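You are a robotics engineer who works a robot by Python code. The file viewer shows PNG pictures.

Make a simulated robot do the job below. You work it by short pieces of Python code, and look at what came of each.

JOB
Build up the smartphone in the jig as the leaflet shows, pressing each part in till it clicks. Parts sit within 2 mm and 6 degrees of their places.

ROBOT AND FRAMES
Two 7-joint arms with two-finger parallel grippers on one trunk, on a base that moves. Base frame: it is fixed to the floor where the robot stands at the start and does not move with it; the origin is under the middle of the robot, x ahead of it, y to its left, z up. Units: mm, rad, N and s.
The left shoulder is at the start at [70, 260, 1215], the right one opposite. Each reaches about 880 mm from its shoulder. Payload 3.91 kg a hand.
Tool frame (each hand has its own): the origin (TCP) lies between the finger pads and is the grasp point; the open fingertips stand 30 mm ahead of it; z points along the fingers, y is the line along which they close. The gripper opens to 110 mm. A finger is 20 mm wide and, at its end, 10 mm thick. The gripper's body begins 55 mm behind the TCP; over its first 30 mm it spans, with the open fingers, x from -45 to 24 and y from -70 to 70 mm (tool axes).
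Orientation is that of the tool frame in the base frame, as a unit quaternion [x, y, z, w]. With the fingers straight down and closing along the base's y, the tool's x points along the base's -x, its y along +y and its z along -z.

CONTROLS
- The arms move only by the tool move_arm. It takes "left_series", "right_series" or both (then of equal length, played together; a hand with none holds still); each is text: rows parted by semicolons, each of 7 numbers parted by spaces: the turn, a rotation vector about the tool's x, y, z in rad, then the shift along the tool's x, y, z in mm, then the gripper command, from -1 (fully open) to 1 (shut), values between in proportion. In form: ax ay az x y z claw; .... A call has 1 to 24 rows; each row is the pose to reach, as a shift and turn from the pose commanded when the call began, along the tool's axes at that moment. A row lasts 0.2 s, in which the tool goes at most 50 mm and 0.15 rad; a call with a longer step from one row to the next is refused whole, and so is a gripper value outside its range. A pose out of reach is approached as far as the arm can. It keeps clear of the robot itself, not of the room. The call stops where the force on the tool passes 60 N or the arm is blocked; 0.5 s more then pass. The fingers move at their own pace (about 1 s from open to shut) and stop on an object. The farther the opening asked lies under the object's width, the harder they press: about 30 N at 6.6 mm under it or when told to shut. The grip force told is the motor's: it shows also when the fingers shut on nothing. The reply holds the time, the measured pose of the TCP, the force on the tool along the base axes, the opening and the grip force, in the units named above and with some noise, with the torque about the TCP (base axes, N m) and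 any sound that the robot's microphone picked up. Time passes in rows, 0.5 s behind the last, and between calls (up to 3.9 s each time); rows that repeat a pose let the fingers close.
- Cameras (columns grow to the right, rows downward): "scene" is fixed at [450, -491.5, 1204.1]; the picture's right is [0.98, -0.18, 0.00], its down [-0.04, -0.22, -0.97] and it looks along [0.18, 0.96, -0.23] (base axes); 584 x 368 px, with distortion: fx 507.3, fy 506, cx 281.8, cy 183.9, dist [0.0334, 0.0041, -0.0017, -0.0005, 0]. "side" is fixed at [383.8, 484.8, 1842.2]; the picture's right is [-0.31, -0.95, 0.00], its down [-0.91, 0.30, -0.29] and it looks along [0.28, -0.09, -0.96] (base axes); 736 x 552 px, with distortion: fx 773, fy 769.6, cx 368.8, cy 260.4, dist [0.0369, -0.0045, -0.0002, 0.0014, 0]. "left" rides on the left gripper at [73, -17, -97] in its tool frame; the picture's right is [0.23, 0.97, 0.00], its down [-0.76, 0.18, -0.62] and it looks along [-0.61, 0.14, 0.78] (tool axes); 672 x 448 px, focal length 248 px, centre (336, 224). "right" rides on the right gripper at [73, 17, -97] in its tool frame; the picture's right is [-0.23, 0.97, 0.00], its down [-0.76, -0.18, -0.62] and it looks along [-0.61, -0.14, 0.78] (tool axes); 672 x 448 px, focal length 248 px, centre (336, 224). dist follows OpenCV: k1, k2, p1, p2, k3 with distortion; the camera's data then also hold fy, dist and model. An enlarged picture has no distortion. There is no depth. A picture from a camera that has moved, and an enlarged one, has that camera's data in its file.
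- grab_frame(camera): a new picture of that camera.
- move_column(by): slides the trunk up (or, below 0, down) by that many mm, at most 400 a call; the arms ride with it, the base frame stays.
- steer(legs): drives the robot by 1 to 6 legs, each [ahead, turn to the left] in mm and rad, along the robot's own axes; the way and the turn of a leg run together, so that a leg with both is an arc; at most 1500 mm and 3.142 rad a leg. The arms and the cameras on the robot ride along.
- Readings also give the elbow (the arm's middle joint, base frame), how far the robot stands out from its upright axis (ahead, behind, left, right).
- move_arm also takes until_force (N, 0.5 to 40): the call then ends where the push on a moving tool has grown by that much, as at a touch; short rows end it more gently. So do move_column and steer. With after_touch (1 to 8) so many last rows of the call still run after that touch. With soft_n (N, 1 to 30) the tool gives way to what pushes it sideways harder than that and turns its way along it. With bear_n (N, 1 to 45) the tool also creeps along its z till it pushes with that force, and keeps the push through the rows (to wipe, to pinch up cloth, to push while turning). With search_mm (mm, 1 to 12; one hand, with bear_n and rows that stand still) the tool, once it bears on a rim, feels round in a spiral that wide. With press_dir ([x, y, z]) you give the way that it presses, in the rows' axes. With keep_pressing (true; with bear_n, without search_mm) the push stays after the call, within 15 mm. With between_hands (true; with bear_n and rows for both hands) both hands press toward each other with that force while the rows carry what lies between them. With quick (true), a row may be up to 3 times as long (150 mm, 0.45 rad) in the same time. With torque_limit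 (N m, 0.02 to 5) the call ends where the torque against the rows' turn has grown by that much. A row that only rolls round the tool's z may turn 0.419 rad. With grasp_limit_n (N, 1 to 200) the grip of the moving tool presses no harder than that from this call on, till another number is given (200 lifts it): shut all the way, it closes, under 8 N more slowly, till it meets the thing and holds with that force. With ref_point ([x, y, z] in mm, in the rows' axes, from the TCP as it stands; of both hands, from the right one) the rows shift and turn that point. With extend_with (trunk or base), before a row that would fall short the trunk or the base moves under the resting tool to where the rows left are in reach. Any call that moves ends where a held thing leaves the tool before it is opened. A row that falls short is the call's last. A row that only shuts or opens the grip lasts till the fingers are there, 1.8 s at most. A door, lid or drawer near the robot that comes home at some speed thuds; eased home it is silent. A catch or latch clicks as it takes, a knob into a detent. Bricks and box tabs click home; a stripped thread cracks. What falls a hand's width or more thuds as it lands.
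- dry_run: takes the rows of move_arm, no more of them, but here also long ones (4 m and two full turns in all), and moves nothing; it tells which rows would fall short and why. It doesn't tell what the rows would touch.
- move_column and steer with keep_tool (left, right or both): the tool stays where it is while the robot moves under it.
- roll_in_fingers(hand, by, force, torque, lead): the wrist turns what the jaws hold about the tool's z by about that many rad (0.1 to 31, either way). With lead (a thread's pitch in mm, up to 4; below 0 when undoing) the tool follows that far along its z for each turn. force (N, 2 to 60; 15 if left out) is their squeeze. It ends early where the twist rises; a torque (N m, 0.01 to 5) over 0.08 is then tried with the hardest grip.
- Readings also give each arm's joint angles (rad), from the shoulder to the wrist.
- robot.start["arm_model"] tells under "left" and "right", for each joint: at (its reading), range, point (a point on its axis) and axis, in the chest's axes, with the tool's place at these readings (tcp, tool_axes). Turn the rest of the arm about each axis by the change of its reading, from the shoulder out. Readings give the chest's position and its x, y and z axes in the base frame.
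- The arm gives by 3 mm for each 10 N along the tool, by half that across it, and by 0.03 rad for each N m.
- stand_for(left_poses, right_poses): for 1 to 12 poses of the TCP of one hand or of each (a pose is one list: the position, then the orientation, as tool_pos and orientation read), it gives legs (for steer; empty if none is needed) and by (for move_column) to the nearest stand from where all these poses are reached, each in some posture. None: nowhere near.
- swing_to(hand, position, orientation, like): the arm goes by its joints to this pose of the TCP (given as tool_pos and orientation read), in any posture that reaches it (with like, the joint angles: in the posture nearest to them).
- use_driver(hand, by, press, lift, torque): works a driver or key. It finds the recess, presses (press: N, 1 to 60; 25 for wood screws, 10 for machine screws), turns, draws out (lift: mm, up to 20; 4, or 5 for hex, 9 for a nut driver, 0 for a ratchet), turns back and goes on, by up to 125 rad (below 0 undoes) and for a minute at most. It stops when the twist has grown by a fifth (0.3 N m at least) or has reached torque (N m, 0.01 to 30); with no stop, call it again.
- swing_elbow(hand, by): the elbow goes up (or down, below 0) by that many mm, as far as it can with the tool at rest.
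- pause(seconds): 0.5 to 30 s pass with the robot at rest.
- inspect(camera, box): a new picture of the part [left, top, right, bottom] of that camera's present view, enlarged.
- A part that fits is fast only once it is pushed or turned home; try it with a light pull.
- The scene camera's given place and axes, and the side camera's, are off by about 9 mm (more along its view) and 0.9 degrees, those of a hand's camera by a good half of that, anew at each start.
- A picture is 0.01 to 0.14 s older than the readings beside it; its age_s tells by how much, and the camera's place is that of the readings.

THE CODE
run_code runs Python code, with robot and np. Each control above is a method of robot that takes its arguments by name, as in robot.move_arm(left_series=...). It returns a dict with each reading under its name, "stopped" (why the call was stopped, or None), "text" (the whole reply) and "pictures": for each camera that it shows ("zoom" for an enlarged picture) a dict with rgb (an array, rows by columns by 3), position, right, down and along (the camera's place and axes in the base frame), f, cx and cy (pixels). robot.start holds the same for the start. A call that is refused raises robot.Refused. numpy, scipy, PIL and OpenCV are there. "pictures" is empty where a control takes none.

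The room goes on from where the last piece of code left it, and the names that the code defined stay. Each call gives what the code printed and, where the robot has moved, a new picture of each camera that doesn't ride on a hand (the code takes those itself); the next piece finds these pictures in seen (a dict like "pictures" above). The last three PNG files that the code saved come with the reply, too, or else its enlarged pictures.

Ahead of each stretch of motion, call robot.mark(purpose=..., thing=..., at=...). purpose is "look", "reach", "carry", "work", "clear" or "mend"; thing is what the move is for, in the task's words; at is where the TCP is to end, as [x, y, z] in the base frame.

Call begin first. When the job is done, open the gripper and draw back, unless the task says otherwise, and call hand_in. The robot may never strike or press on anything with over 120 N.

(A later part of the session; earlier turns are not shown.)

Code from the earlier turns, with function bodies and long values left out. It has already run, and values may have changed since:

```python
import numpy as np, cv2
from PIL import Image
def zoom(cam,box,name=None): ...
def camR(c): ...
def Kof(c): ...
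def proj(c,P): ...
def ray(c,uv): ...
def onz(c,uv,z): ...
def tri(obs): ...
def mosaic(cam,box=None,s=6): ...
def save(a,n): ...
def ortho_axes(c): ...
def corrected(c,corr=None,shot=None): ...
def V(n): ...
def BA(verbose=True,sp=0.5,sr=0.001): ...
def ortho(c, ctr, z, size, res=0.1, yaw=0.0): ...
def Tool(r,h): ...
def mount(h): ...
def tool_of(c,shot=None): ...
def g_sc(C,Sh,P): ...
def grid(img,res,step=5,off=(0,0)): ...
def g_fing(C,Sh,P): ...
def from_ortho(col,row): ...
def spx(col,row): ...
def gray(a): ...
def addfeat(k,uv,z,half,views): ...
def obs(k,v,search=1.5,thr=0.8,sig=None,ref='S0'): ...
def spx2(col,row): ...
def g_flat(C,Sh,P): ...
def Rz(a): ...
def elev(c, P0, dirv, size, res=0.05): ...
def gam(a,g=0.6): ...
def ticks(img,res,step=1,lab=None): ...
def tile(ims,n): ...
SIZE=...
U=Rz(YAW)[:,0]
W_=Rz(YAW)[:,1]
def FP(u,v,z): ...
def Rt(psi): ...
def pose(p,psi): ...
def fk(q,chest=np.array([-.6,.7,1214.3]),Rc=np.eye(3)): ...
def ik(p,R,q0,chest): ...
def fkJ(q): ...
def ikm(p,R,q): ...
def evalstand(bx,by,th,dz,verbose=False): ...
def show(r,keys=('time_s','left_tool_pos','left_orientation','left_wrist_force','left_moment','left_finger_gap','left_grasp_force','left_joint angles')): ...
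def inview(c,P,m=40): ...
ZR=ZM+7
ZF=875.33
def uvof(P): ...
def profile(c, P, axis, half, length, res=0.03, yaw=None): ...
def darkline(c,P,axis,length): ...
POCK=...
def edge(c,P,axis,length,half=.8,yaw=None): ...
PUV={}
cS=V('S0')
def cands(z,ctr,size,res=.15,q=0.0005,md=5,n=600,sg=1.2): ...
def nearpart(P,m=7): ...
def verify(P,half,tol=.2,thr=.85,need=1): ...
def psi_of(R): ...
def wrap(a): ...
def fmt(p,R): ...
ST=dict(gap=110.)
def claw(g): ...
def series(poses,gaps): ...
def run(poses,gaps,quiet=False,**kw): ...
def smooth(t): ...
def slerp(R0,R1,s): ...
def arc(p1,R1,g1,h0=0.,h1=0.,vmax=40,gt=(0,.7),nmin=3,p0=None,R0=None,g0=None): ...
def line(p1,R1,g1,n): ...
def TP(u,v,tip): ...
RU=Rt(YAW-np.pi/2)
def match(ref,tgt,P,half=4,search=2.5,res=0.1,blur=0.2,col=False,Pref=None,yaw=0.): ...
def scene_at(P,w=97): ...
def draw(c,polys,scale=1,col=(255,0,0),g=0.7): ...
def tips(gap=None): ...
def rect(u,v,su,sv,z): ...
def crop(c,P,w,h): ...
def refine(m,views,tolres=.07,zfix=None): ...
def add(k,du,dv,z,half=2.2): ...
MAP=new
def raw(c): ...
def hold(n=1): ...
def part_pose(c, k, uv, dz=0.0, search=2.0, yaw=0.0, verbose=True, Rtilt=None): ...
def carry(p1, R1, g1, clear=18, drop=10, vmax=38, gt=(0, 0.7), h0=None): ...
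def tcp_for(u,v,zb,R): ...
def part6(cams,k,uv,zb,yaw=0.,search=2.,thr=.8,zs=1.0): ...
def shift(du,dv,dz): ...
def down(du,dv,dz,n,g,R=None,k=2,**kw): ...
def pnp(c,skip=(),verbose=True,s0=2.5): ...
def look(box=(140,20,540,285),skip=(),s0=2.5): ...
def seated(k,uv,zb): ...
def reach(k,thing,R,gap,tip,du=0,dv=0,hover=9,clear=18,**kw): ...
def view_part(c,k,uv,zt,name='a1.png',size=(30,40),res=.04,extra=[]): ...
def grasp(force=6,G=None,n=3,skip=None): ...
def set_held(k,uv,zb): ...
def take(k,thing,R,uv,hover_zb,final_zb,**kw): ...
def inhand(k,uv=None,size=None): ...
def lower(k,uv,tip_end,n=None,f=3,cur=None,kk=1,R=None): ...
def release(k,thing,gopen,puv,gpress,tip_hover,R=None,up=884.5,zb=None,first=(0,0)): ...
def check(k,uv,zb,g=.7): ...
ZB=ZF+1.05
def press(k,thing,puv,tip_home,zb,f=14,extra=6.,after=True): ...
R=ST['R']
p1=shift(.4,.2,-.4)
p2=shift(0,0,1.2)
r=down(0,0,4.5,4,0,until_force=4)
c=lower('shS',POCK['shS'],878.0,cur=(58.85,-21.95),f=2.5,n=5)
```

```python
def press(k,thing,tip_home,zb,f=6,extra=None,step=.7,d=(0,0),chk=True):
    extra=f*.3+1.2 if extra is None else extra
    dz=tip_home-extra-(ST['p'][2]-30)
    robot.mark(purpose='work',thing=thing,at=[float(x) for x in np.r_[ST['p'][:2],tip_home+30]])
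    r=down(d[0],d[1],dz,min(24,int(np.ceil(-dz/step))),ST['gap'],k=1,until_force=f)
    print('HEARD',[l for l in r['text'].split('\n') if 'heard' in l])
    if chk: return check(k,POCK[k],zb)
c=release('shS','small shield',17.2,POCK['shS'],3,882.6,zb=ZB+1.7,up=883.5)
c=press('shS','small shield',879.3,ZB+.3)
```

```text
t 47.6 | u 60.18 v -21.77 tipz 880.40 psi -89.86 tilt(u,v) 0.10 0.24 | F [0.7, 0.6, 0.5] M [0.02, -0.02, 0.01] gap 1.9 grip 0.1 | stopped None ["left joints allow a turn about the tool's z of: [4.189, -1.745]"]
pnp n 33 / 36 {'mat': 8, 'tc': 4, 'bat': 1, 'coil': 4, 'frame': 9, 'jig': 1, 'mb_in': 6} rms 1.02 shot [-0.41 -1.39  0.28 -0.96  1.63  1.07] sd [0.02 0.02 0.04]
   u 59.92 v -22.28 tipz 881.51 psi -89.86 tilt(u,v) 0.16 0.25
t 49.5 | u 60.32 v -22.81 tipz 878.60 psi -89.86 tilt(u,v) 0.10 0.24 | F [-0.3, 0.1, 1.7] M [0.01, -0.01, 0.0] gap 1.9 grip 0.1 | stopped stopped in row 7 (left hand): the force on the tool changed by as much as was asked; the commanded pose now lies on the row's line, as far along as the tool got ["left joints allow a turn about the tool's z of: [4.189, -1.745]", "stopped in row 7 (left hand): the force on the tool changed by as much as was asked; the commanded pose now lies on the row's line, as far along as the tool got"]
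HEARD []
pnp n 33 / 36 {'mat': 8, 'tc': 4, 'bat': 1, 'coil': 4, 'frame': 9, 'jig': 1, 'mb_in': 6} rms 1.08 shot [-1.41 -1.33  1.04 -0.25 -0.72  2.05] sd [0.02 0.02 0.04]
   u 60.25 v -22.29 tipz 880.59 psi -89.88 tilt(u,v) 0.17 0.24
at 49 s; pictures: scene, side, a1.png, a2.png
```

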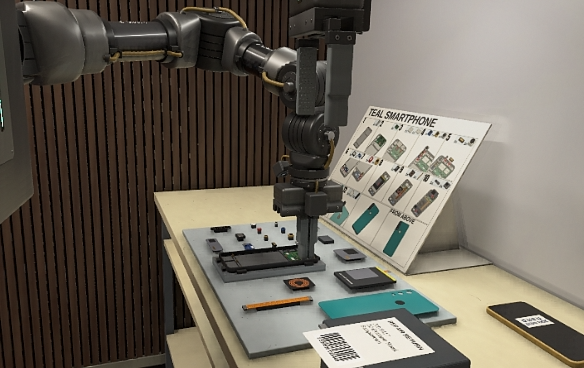

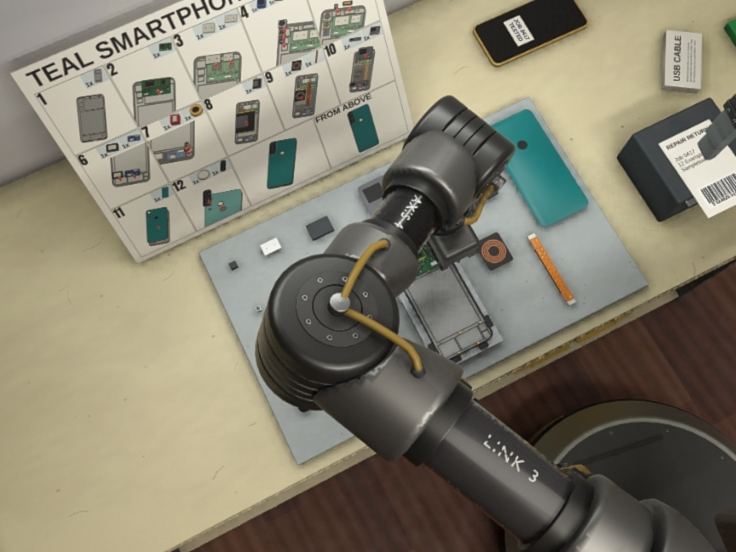

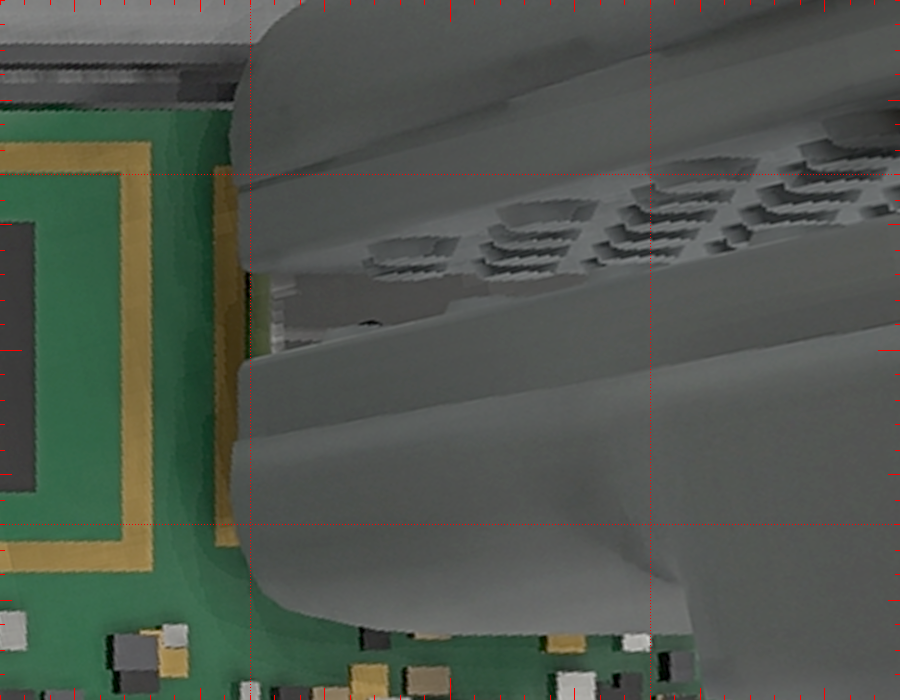

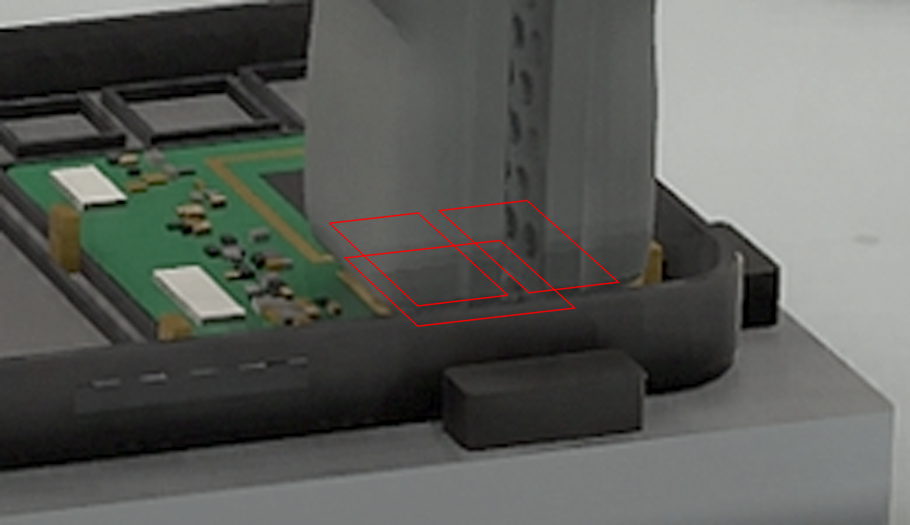

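```python
c=press('shS','small shield',879.3,ZB+.3,f=9,step=.6)
```

```text
t 51.4 | u 59.61 v -22.80 tipz 877.80 psi -90.02 tilt(u,v) 0.34 0.14 | F [1.3, 0.6, 8.7] M [0.0, -0.01, 0.03] gap 1.9 grip 0.1 | stopped None ["left joints allow a turn about the tool's z of: [4.189, -1.745]"]
HEARD []
pnp n 31 / 36 {'mat': 7, 'tc': 4, 'bat': 1, 'coil': 4, 'frame': 9, 'jig': 1, 'mb_in': 5} rms 0.99 shot [-2.81 -2.23 -0.38 -0.08  0.95  1.55] sd [0.02 0.02 0.04]
   u 59.26 v -22.48 tipz 880.15 psi -89.94 tilt(u,v) 0.37 0.16
at 51 s; pictures: scene, side, a1.png, a2.png
```

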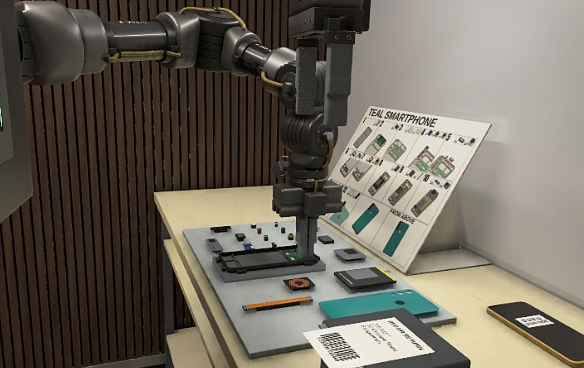

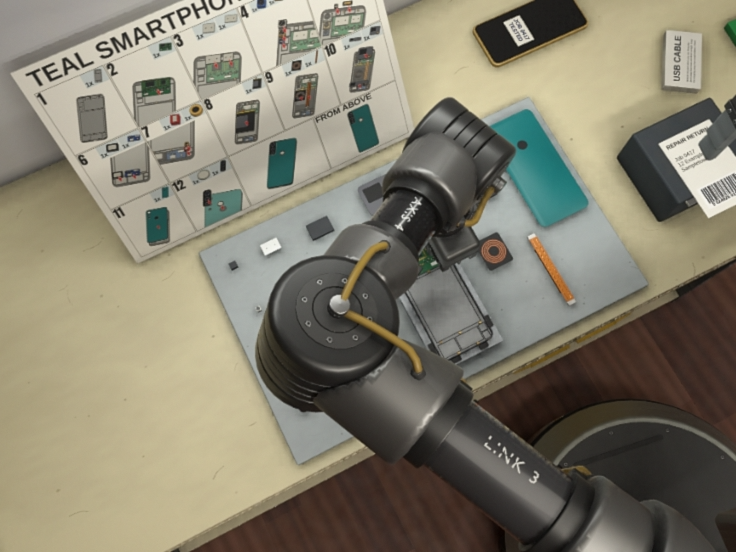

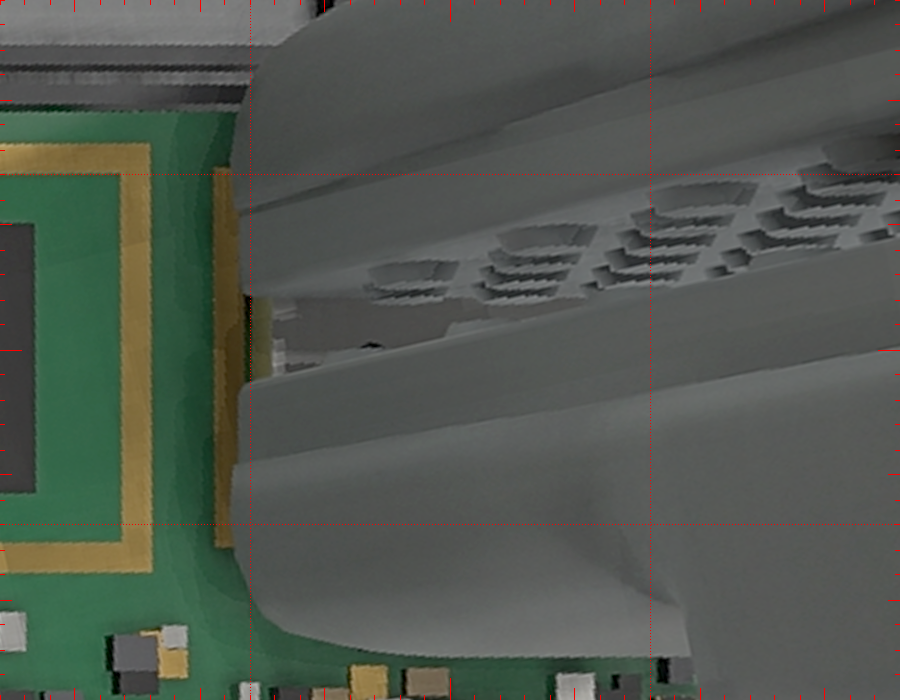

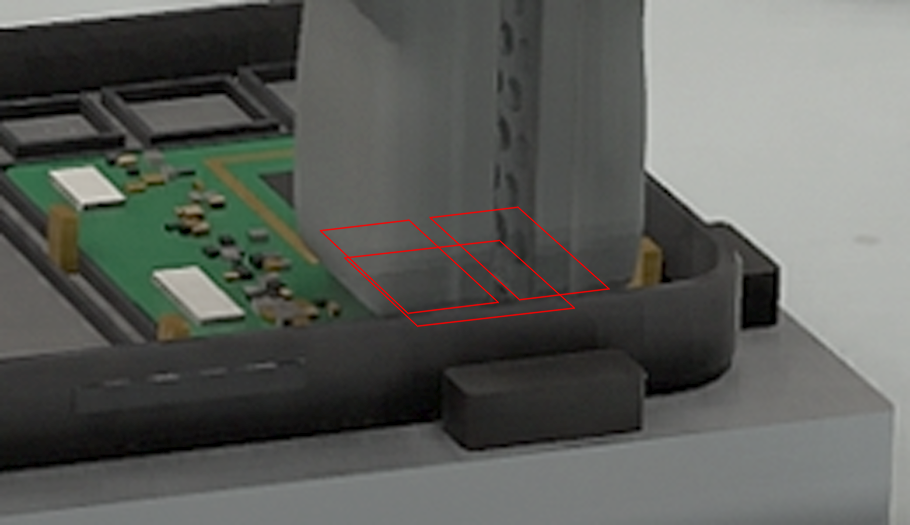

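```python
r=down(.8,.15,-2.5,4,3,k=4)
c=check('shS',POCK['shS'],ZB+.3)
```

```text
t 52.5 | u 60.67 v -21.85 tipz 876.80 psi -89.85 tilt(u,v) 0.26 0.22 | F [-2.1, -0.2, 13.5] M [0.02, 0.01, 0.03] gap 1.9 grip 0.1 | stopped None ["left joints allow a turn about the tool's z of: [4.189, -1.745]", 'heard: snap, pop']
pnp n 33 / 36 {'mat': 8, 'tc': 4, 'bat': 1, 'coil': 4, 'frame': 9, 'jig': 1, 'mb_in': 6} rms 1.00 shot [ 0.37 -0.07  0.19 -1.87  0.78  0.04] sd [0.02 0.02 0.03]
   u 59.79 v -22.25 tipz 878.76 psi -89.88 tilt(u,v) 0.26 0.21
at 53 s; pictures: scene, side, a1.png, a2.png
```

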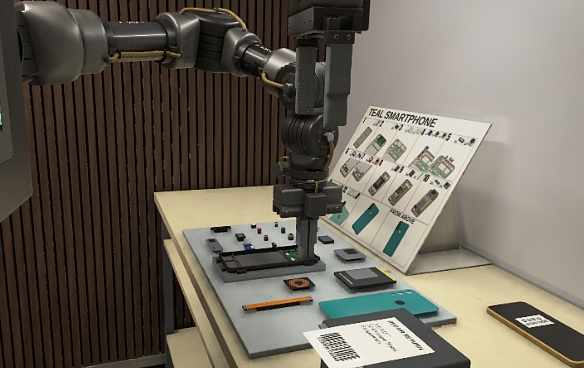

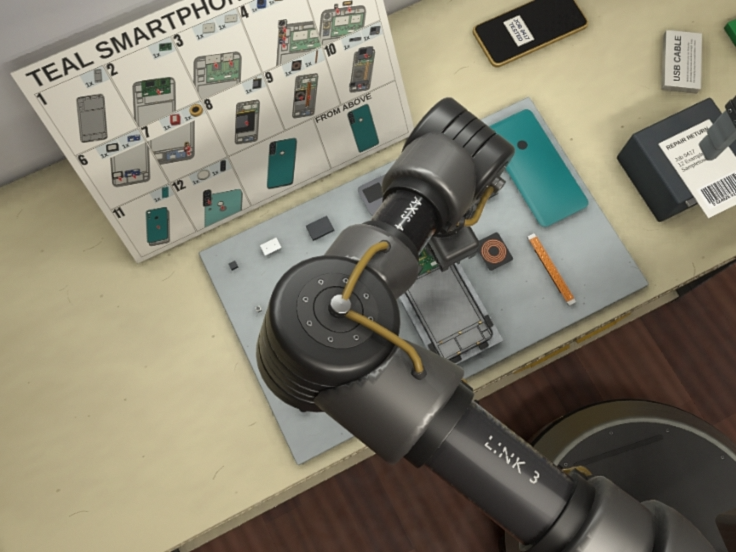

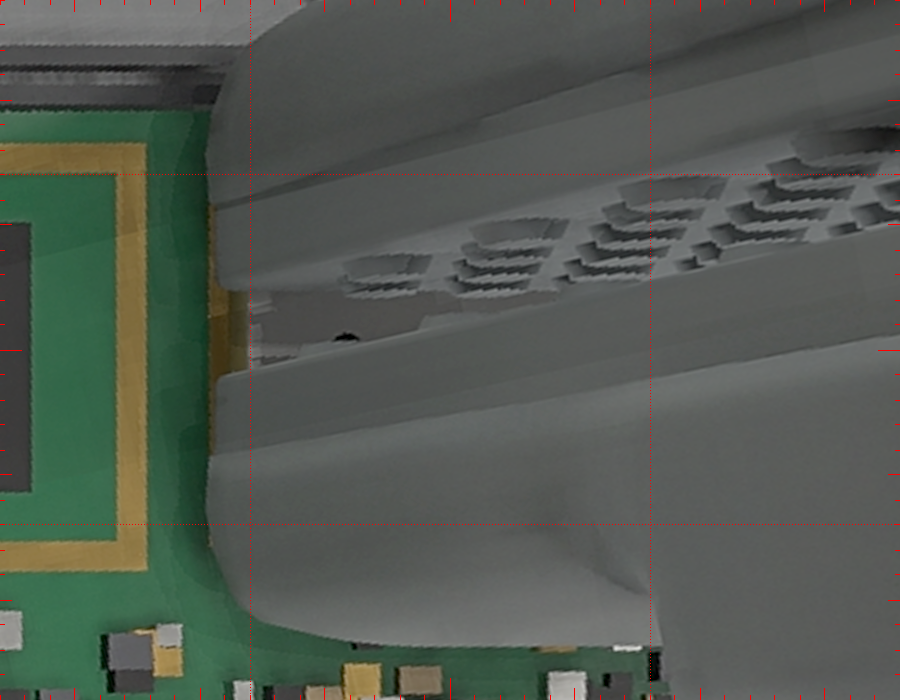

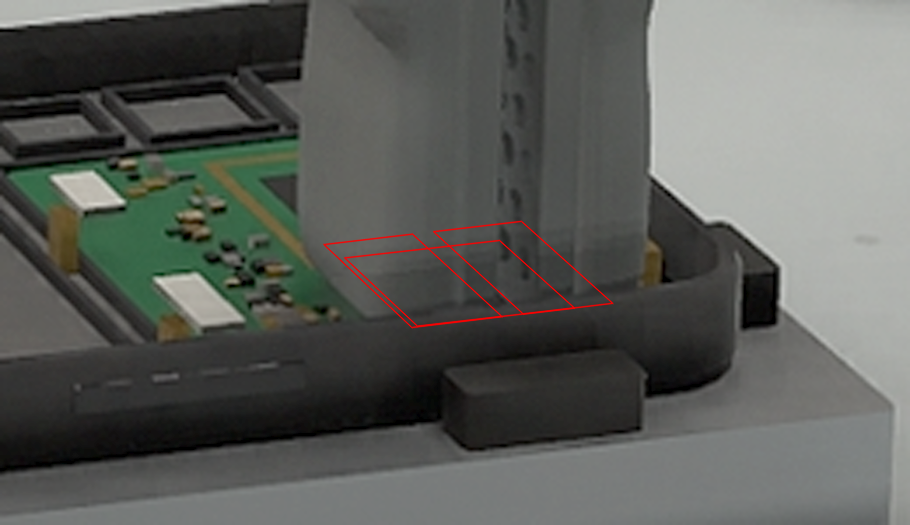

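```python
sc_load=ST['sc'];c_load=pnp(raw(c),skip=('mb_in',))
for du,dv,h in((-12.7,17.8,1.6),(-12.7,-8,1.6)): MAP.append(dict(P=FP(PUV['mb'][0]+du,PUV['mb'][1]+dv,ZR+h),half=4.5 if dv>0 else 6,own='mb',ref='S0'))
x=part6([c_load,sc_load],'mb',POCK['mb'],ZF-.2)
x=part6([c_load],'mb',POCK['mb'],ZF-.2)
for m in MAP:
    if m['own']=='mb':
        P=m['P']-FP(*PUV['mb'],ZR)+FP(*POCK['mb'],ZF+.05)
        print(uvof(P),[(None if d is None else np.array([d@U,d@W_]),round(s,2)) for d,s in (match(cS,cc,P,m['half'],2.5,Pref=m['P'],blur=.3) for cc in(c_load,sc_load))])
zr=zoom('right',[420,0,532,74]);save(zr['rgb'],'a1.png')
save(robot.grab_frame(camera='right')['pictures']['right']['rgb'],'a2.png')
```

```text
pnp n 30 / 30 {'mat': 8, 'tc': 4, 'bat': 1, 'coil': 4, 'frame': 12, 'jig': 1} rms 1.11 shot [ 0.02 -0.38  0.15 -1.93  0.87  0.  ] sd [0.02 0.02 0.04]
   u 59.77 v -22.20 tipz 878.75 psi -89.88 tilt(u,v) 0.28 0.19
mb {'left': 8, 'scene': 2} uv [51.12 -8.24] zb 875.29 rot about u,v,z [ 0.28 -0.34  0.3 ] rms px 0.43
mb {'left': 8} uv [51.1  -8.14] zb 875.51 rot about u,v,z [ 0.4  -0.22  0.29] rms px 0.45
[51.02 13.71] [(array([-0.03,  0.1 ]), 0.99), (array([ 0.  , -0.91]), 0.65)]
[ 51.02 -10.28] [(array([0.03, 0.16]), 0.95), (None, 0)]
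[ 52.02 -14.28] [(None, 0), (array([-0.68, -1.86]), 0.52)]
[ 52.03 -30.28] [(array([1.14, 0.08]), 0.39), (array([ 0.99, -1.8 ]), 0.37)]
[64.37  9.5 ] [(array([-0.06,  0.1 ]), 0.96), (None, 0)]
[64.36 -6.29] [(array([0.05, 0.09]), 0.87), (None, 0)]
[53.67  9.5 ] [(array([-0.06,  0.12]), 0.98), (array([-0.18, -0.22]), 0.72)]
[53.68 -6.3 ] [(array([-0.1 ,  0.04]), 0.92), (array([-0.34,  0.98]), 0.52)]
[ 63.35 -18.29] [(array([-1.46,  2.08]), 0.41), (array([-0.56,  0.28]), 0.34)]
[ 63.36 -26.29] [(array([-1.98,  2.68]), 0.38), (array([-0.48,  1.86]), 0.55)]
[ 54.56 -18.3 ] [(None, 0), (None, 0)]
[ 54.56 -26.29] [(None, 0), (None, 0)]
[38.38  9.5 ] [(array([-0.1 , -0.02]), 0.96), (array([-0.05, -0.19]), 0.85)]
[ 38.38 -16.3 ] [(array([0.06, 0.09]), 0.92), (array([-0.16, -0.8 ]), 0.8)]
at 53 s; pictures: a1.png, a2.png
```

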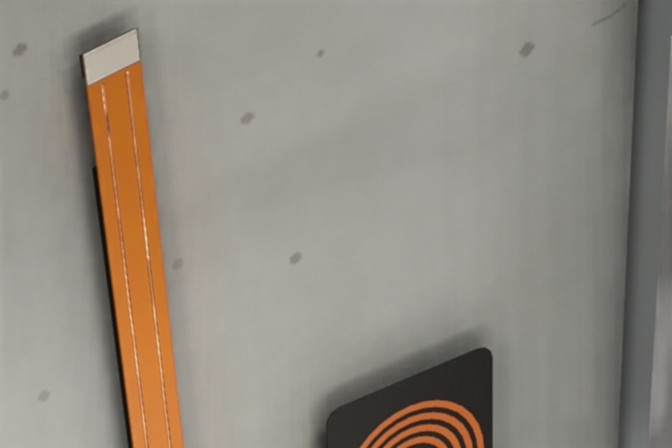

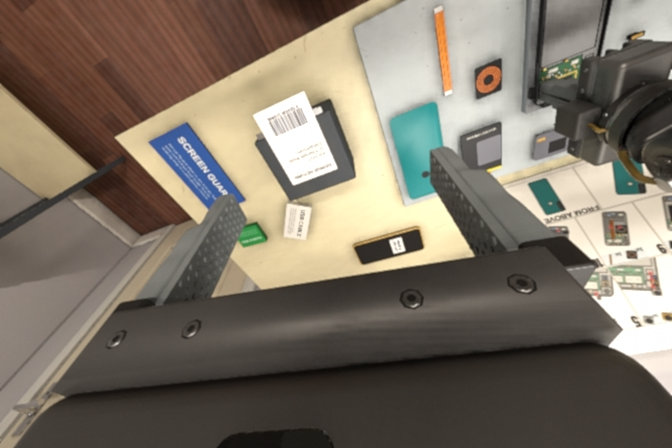

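```python
import glob,os,json
fs=sorted(glob.glob('*_zoom.png'),key=lambda s:int(s.split('_')[0]))
sel=[]
for f_ in fs:
    im=Image.open(f_)
    if im.size[0]==584 and int(f_.split('_')[0])>230: sel.append(f_)
print(len(fs),sel);print(Image.open(sel[-1]).info)
```

```text
0 []
Traceback (most recent call last):
  File "code58", line 8, in <module>
    print(len(fs),sel);print(Image.open(sel[-1]).info)
                                        ~~~^^^^
IndexError: list index out of range
at 53 s; pictures: none, as the robot has not moved
```

```python
print(os.getcwd());l=sorted(os.listdir('.'));print(len(l),l[:30],l[-10:])
```

```text
/workdir/runs/start0
10 ['.link', '.mark', '.new', '.shown', 'a1.png', 'a2.png', 'a3.png', 'now.json', 'pics', 'printed.txt'] ['.link', '.mark', '.new', '.shown', 'a1.png', 'a2.png', 'a3.png', 'now.json', 'pics', 'printed.txt']
at 53 s; pictures: none, as the robot has not moved
```

```python
fs=sorted(glob.glob('pics/*_zoom.png'),key=lambda s:int(os.path.basename(s).split('_')[0]))
sel=[f_ for f_ in fs if Image.open(f_).size[0]==584]
print(len(fs),sel);print(Image.open(sel[-1]).info)
```

```text
555 ['pics/009_zoom.png', 'pics/010_zoom.png', 'pics/011_zoom.png', 'pics/054_zoom.png', 'pics/055_zoom.png', 'pics/056_zoom.png', 'pics/057_zoom.png', 'pics/058_zoom.png', 'pics/059_zoom.png', 'pics/060_zoom.png', 'pics/061_zoom.png', 'pics/062_zoom.png', 'pics/063_zoom.png', 'pics/064_zoom.png', 'pics/065_zoom.png', 'pics/066_zoom.png', 'pics/067_zoom.png', 'pics/068_zoom.png', 'pics/069_zoom.png', 'pics/070_zoom.png', 'pics/071_zoom.png', 'pics/072_zoom.png', 'pics/073_zoom.png', 'pics/102_zoom.png', 'pics/103_zoom.png', 'pics/167_zoom.png', 'pics/185_zoom.png', 'pics/204_zoom.png', 'pics/223_zoom.png', 'pics/242_zoom.png', 'pics/261_zoom.png',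 'pics/280_zoom.png', 'pics/299_zoom.png', 'pics/336_zoom.png', 'pics/355_zoom.png', 'pics/374_zoom.png', 'pics/393_zoom.png', 'pics/412_zoom.png', 'pics/431_zoom.png', 'pics/467_zoom.png', 'pics/503_zoom.png', 'pics/522_zoom.png', 'pics/541_zoom.png', 'pics/560_zoom.png', 'pics/578_zoom.png', 'pics/597_zoom.png', 'pics/616_zoom.png']
{}
at 53 s; pictures: none, as the robot has not moved
```

```python
ims=[np.array(Image.open(f_).convert('RGB')) for f_ in sel[-19:]]
ref=sc_load;gr=gray(ref['rgb'])
def patch(P,w,h):
    uv=proj(ref,P)[0].round().astype(int);return gr[uv[1]-h:uv[1]+h,uv[0]-w:uv[0]+w]
def find(g,t):
    m=cv2.matchTemplate(g,t,cv2.TM_CCOEFF_NORMED);i,j=np.unravel_index(m.argmax(),m.shape)
    if not(0<i<m.shape[0]-1 and 0<j<m.shape[1]-1): return np.array([np.nan]*2),0
    return np.array([j+(m[i,j-1]-m[i,j+1])/(2*(m[i,j-1]-2*m[i,j]+m[i,j+1])),i+(m[i-1,j]-m[i+1,j])/(2*(m[i-1,j]-2*m[i,j]+m[i+1,j]))]),m[i,j]
tj=patch(FP(58,-41,876),45,18);t1=patch(FP(38.4,9.5,877),16,9);t2=patch(FP(38.4,-16.3,877),17,10)
base=None
for f_,im in list(zip(sel[-19:],ims))[::-1]:
    g=gray(im);a,sa=find(g,tj);b,sb=find(g,t1);c_,s2=find(g,t2)
    if base is None: base=(b-a,c_-a)
    print(f_,round(sa,2),'left conn px',b-a-base[0],round(sb,2),' right conn px',c_-a-base[1],round(s2,2))
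```

```text
pics/616_zoom.png 1.0 left conn px [0. 0.] 1.0  right conn px [0. 0.] 1.0
pics/597_zoom.png 1.0 left conn px [-0.03 -1.28] 0.96  right conn px [-0.27 -1.84] 0.98
pics/578_zoom.png 0.99 left conn px [-0.1  -1.47] 0.94  right conn px [ 0.17 -2.06] 0.98
pics/560_zoom.png 0.99 left conn px [-0.11 -1.41] 0.93  right conn px [ 0.17 -2.06] 0.97
pics/541_zoom.png 0.99 left conn px [ 0.18 -1.35] 0.93  right conn px [-0.16 -1.89] 0.91
pics/522_zoom.png 0.98 left conn px [ 0.36 -1.35] 0.94  right conn px [ 0.04 -1.95] 0.96
pics/503_zoom.png 0.99 left conn px [ 0.23 -1.29] 0.96  right conn px [-0.29 -1.81] 0.89
pics/467_zoom.png 0.99 left conn px [ 0.82 -1.26] 0.95  right conn px [-0.3  -1.72] 0.79
pics/431_zoom.png 0.99 left conn px [ 0.59 -0.69] 0.96  right conn px [ 0.89 -1.21] 0.96
pics/412_zoom.png 1.0 left conn px [ 0.77 -0.19] 0.97  right conn px [ 0.25 -0.82] 0.97
pics/393_zoom.png 0.99 left conn px [ 0.34 -1.32] 0.95  right conn px [ 0.09 -1.99] 0.98
pics/374_zoom.png 0.99 left conn px [ 0.17 -1.26] 0.95  right conn px [-0.28 -1.79] 0.9
pics/355_zoom.png 0.97 left conn px [ 0.41 -1.6 ] 0.95  right conn px [ 0.84 -1.96] 0.93
pics/336_zoom.png 0.55 left conn px [-273.2   -62.49] 0.59  right conn px [-55.23   1.67] 0.61
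pics/299_zoom.png 0.97 left conn px [-2.01 -1.32] 0.7  right conn px [108.98 -18.68] 0.65
pics/280_zoom.png 0.97 left conn px [33.6  27.35] 0.66  right conn px [ 0.02 -5.54] 0.74
pics/261_zoom.png 0.97 left conn px [  1.03 -11.1 ] 0.87  right conn px [  0.8  -11.96] 0.93
pics/242_zoom.png 0.97 left conn px [  0.49 -11.89] 0.9  right conn px [  0.26 -12.9 ] 0.96
pics/223_zoom.png 0.97 left conn px [  3.17 -34.97] 0.89  right conn px [  2.71 -36.87] 0.94
at 53 s; pictures: none, as the robot has not moved
```

```python
def board_h(sc=None):
    sc=sc or scene_at(FP(55,-10,879));g=gray(sc['rgb']);a,sa=find(g,tj);b,sb=find(g,t1);c_,s2=find(g,t2)
    print('board px (latched: -1.3,-1.9)',(b-a-base[0])[1].round(2),round(sb,2),(c_-a-base[1])[1].round(2),round(s2,2))
robot.mark(purpose='mend',thing='main board',at=[float(x) for x in TP(49,-2,878)])
R=ST['R']
# the commanded pose lies about 6 mm under the measured one: take that out while rising
ST['p']=ST['p']+np.array([0,0,-6.0])+1.2*U
ps=[(TP(60.3,-22.2,876.5),R),(TP(59.8,-22.2,881),R),(TP(58,-19,884.5),R),(TP(52,-8,885),R),(TP(49,-2,883),R),(TP(49,-2,881),R)]
r=run(ps,[3]*6);c=look(skip=('mb_in',));board_h()
```

```text
t 54.1 | u 48.23 v -1.53 tipz 880.60 psi -89.85 tilt(u,v) 0.19 0.31 | F [-0.6, 0.8, 0.3] M [-0.04, 0.01, 0.01] gap 1.9 grip 0.1 | stopped None ["left joints allow a turn about the tool's z of: [4.189, -1.745]"]
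pnp n 23 / 26 {'mat': 9, 'tc': 4, 'frame': 9, 'jig': 1} rms 0.88 shot [-1.08 -0.08  0.15 -0.6  -0.52  0.93] sd [0.02 0.02 0.04]
   u 48.17 v -1.26 tipz 880.83 psi -89.85 tilt(u,v) 0.15 0.27
board px (latched: -1.3,-1.9) -1.07 0.92 -1.48 0.91
at 54 s; pictures: scene, side, 635_zoom.png, 636_zoom.png, 637_zoom.png
```

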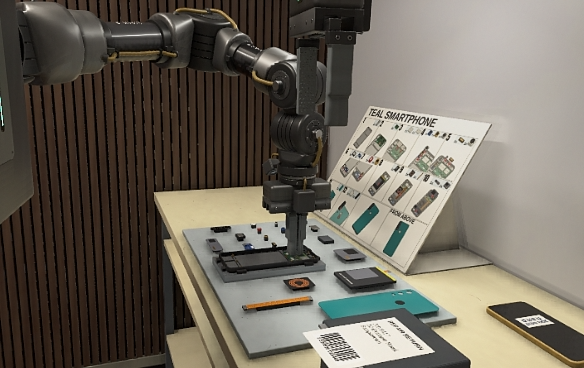

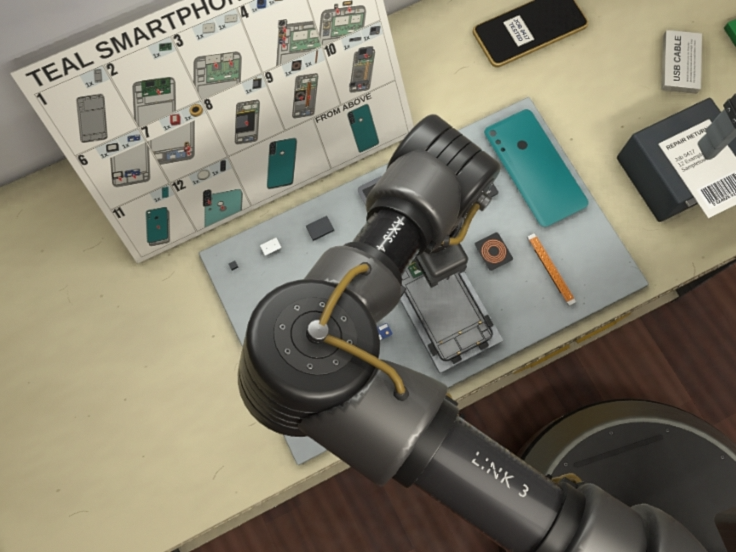

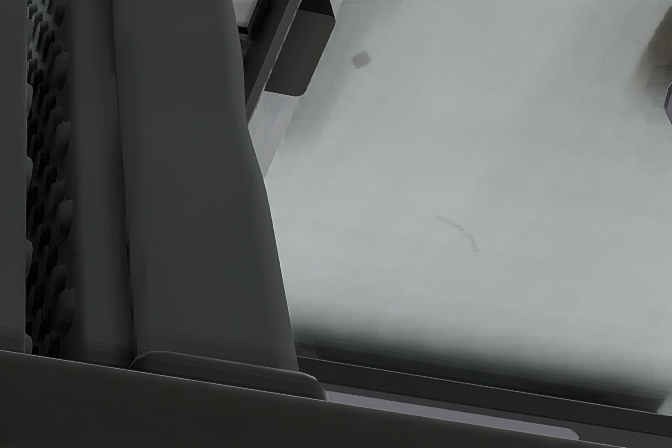

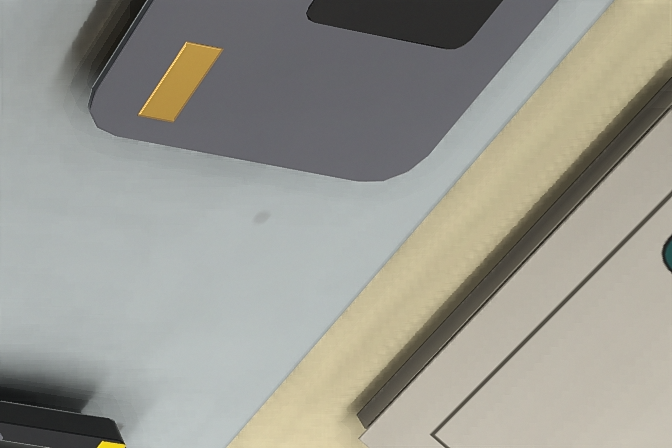

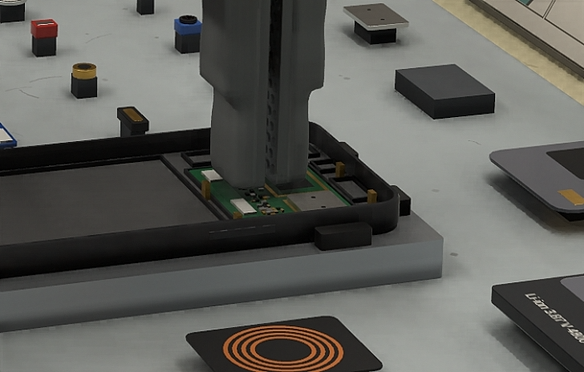

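```python
r=down(.3,0,-5.2,7,3,k=7,until_force=5)
c=look(skip=('mb_in',));sc=scene_at(FP(55,-10,879));board_h(sc)
x=part6([c,sc],'shS',POCK['shS'],ZB+.3)
save(draw(crop(sc,FP(55,-10,879),260,150),[rect(*POCK['shS'],14,16,ZB+1.7)],3.5),'a1.png')
```

```text
t 56.3 | u 48.82 v -1.63 tipz 876.50 psi -89.85 tilt(u,v) 0.19 0.31 | F [-0.4, 0.7, -0.1] M [0.06, -0.01, 0.01] gap 1.9 grip 0.1 | stopped stopped in row 7 (left hand): the force on the tool changed by as much as was asked; the commanded pose now lies on the row's line, as far along as the tool got ["left joints allow a turn about the tool's z of: [4.189, -1.745]", 'heard: snap', "stopped in row 7 (left hand): the force on the tool changed by as much as was asked; the commanded pose now lies on the row's line, as far along as the tool got"]
pnp n 24 / 25 {'mat': 9, 'tc': 4, 'frame': 10, 'jig': 1} rms 1.04 shot [-2.   -0.11  0.14 -0.17  1.01  1.82] sd [0.03 0.02 0.04]
   u 48.57 v -1.78 tipz 878.37 psi -89.89 tilt(u,v) 0.09 0.30
board px (latched: -1.3,-1.9) 30.93 0.83 -1.71 0.88
shS {'scene': 2} uv [ 59.31 -21.96] zb 876.85 rot about u,v,z [-0.33  0.   -0.98] rms px 0.17
at 56 s; pictures: scene, side, a1.png
```

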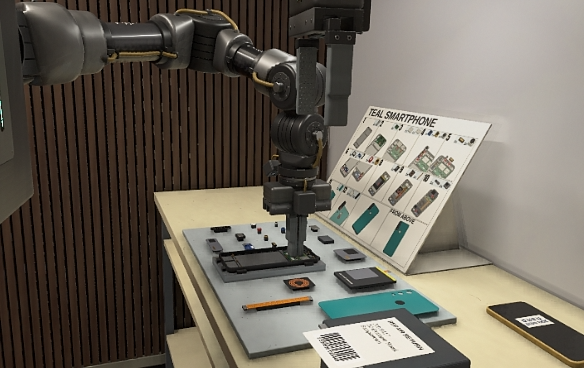

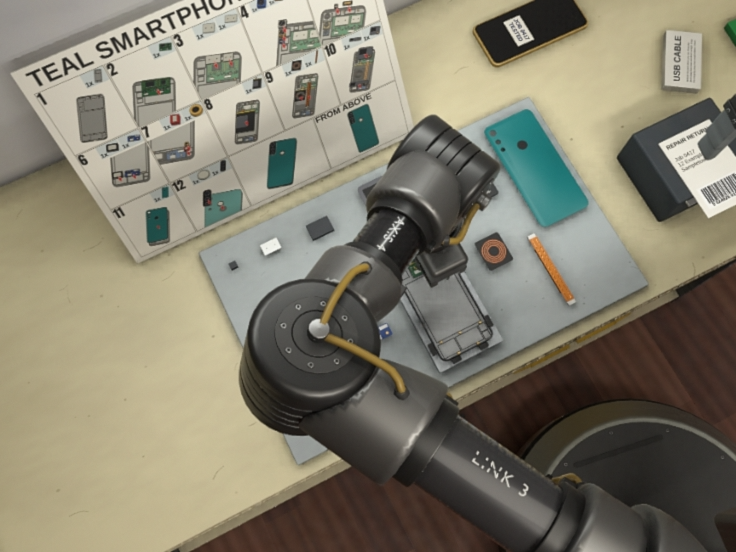

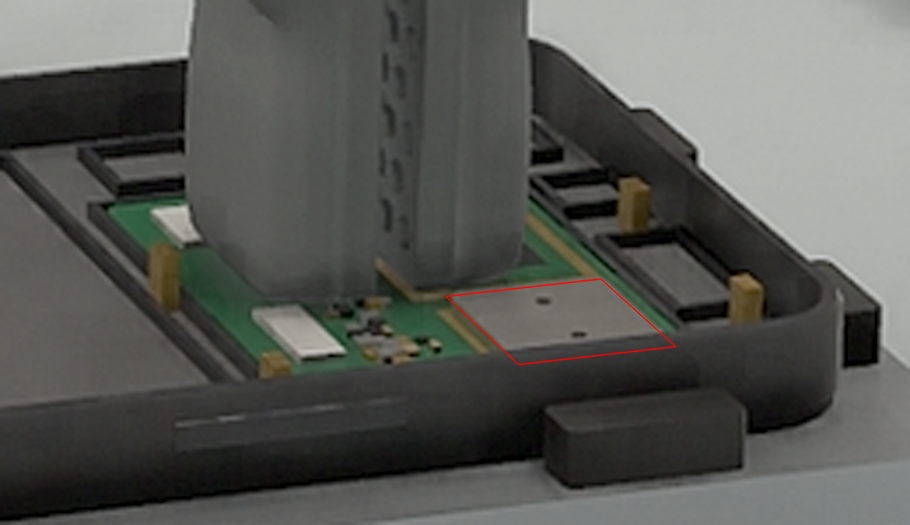

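```python
c=reach('shB','large shield',RU,23,867.6,dv=10.7)
view_part(c,'shB',PUV['shB'],ZR+1.4)
c=grasp()
view_part(c,'shB',PUV['shB'],ZR+1.4,'a2.png',size=(24,40))
sc=scene_at(ST['p']-[0,0,30]);x=part6([c,sc],'shB',PUV['shB'],ZR,zs=.4)
```

```text
t 59.2 | u 158.71 v 175.42 tipz 874.50 psi -90.02 tilt(u,v) 0.16 -0.01 | F [-0.9, 0.0, -0.7] M [0.0, 0.01, 0.03] gap 23.0 grip 0.0 | stopped None ["left joints allow a turn about the tool's z of: [3.665, -2.793]"]
pnp n 12 / 12 {'mat': 11, 'motor': 1} rms 0.69 shot [ 0.09 -0.05  0.78 -1.4  -1.56  1.39] sd [0.04 0.04 0.1 ]
   u 157.79 v 174.31 tipz 876.60 psi -90.04 tilt(u,v) 0.06 0.01
   want u 158.50 v 174.89 tipz 867.60 psi -90.00 tilt(u,v) 0.00 0.00
t 61.0 | u 159.99 v 175.83 tipz 865.70 psi -90.02 tilt(u,v) 0.07 -0.09 | F [-1.1, -1.2, -0.3] M [0.01, -0.01, 0.01] gap 15.1 grip 6.4 | stopped None ["left joints allow a turn about the tool's z of: [3.665, -2.793]"]
pnp n 9 / 9 {'mat': 9} rms 0.42 shot [-0.07 -0.1  -1.5  -1.12  0.29  0.42] sd [0.03 0.04 0.09]
   u 158.96 v 174.54 tipz 867.02 psi -90.02 tilt(u,v) 0.13 0.03
Traceback (most recent call last):
  File "code64", line 6, in <module>
    sc=scene_at(ST['p']-[0,0,30]);x=part6([c,sc],'shB',PUV['shB'],ZR,zs=.4)
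                                    ~~~~~^^^^^^^^^^^^^^^^^^^^^^^^^^^^^^^^^^
  File "code38", line 14, in part6
    sol=least_squares(f,x,loss='cauchy',f_scale=2,x_scale=[1,1,1,.02,.02,.02]);x=sol.x
  File "code38", line 13, in f
    def f(x): return np.r_[np.concatenate([(proj(c,pos(x,P))[0]-uv_)/.5 for c,P,uv_ in ob]),(x-x0)/[2,2,zs,.02,.02,.03]]
                           ~~~~~~~~~~~~~~^^^^^^^^^^^^^^^^^^^^^^^^^^^^^^^^^^^^^^^^^^^^^^^^^^
ValueError: need at least one array to concatenate
at 61 s; pictures: scene, side, a1.png, a2.png
```

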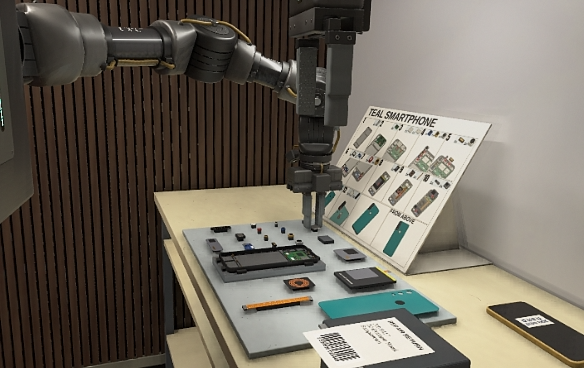

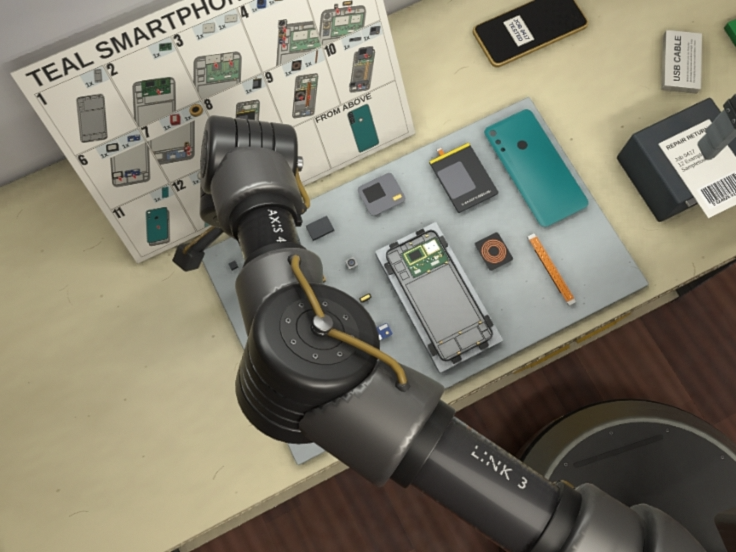

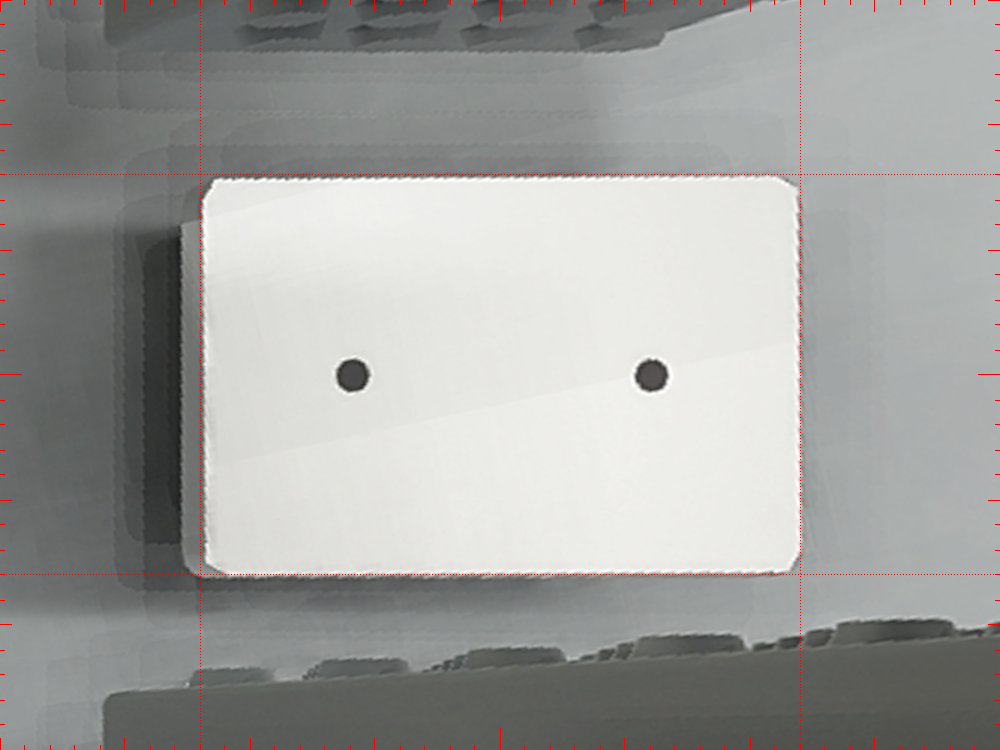

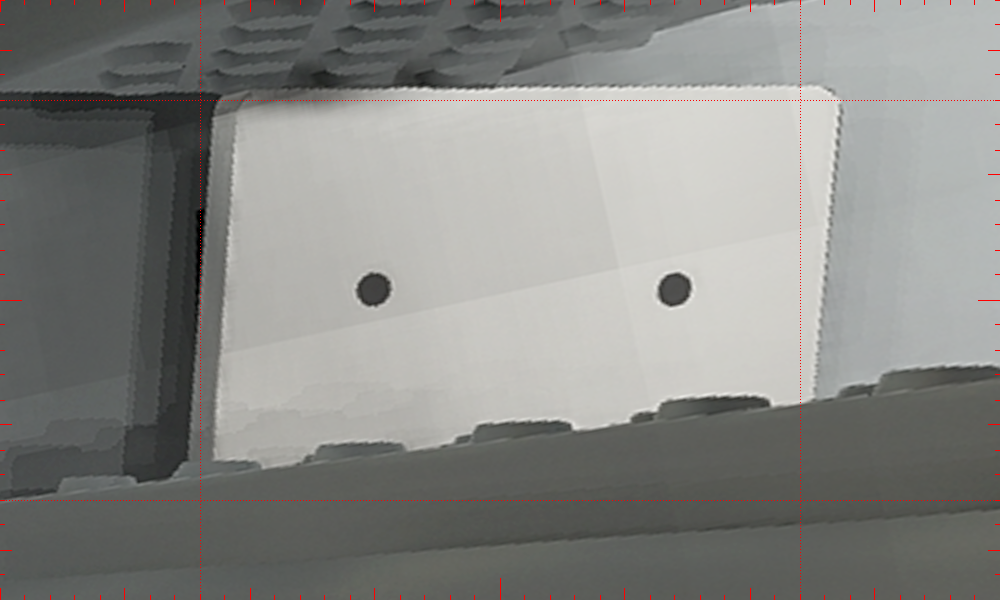

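```python
for dv in(-5.97,5.97): MAP.append(dict(P=FP(PUV['shB'][0],PUV['shB'][1]+dv-.05,ZR+1.43),half=2.2,own='shB',ref='S0'))
x=part6([c,sc],'shB',PUV['shB']+[.4,0],ZR+1.2,zs=1,thr=.7)
save(draw(crop(sc,ST['p']-[0,0,30],240,140),tips()+[rect(*uvof(x[:3]),*SIZE['shB'],x[2]+1.4)],4),'a1.png')
```

```text
shB {'left': 2, 'scene': 2} uv [158.8  163.75] zb 868.18 rot about u,v,z [-0.08 -0.   -0.01] rms px 0.09
at 61 s; pictures: a1.png
```

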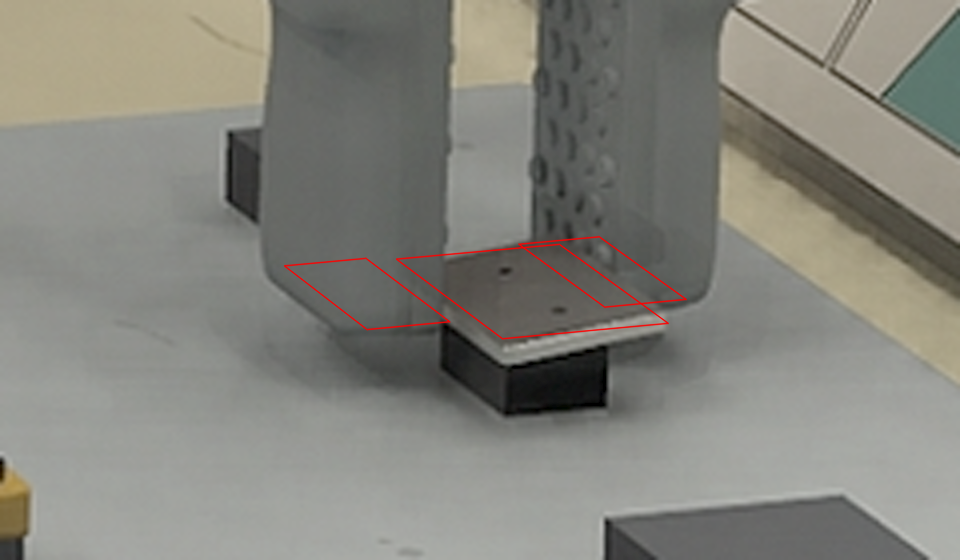

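```python
set_held('shB',uvof(x[:3]),x[2])
c=take('shB','large shield',RU,POCK['shB'],886,879)
x=part6([c,ST['sc']],'shB',uvof(ST['Pb']),ST['Pb'][2],zs=1,thr=.7)
```

```text
held {'k': 'shB', 'off': array([-10.8 ,  -0.22,  28.83])}
t 63.8 | u 58.92 v 13.37 tipz 884.10 psi -90.02 tilt(u,v) 0.07 -0.09 | F [-0.3, -0.3, -0.4] M [0.02, 0.0, 0.0] gap 15.0 grip 7.0 | stopped None ["left joints allow a turn about the tool's z of: [4.189, -1.92]"]
pnp n 17 / 20 {'mat': 7, 'tc': 4, 'frame': 5, 'jig': 1} rms 1.08 shot [-0.32 -0.45  1.17 -0.74 -0.61  0.22] sd [0.03 0.03 0.05]
   u 58.95 v 12.43 tipz 885.05 psi -90.01 tilt(u,v) 0.10 -0.08
   part by offset [58.78  1.6 ] zb 886.23 target (59.15, 1.6)
shB {'left': 2, 'scene': 2} uv [58.78  1.65] zb 886.32 rot about u,v,z [-0.14  0.    0.04] rms px 0.28
at 64 s; pictures: scene, side, a1.png, a2.png
```

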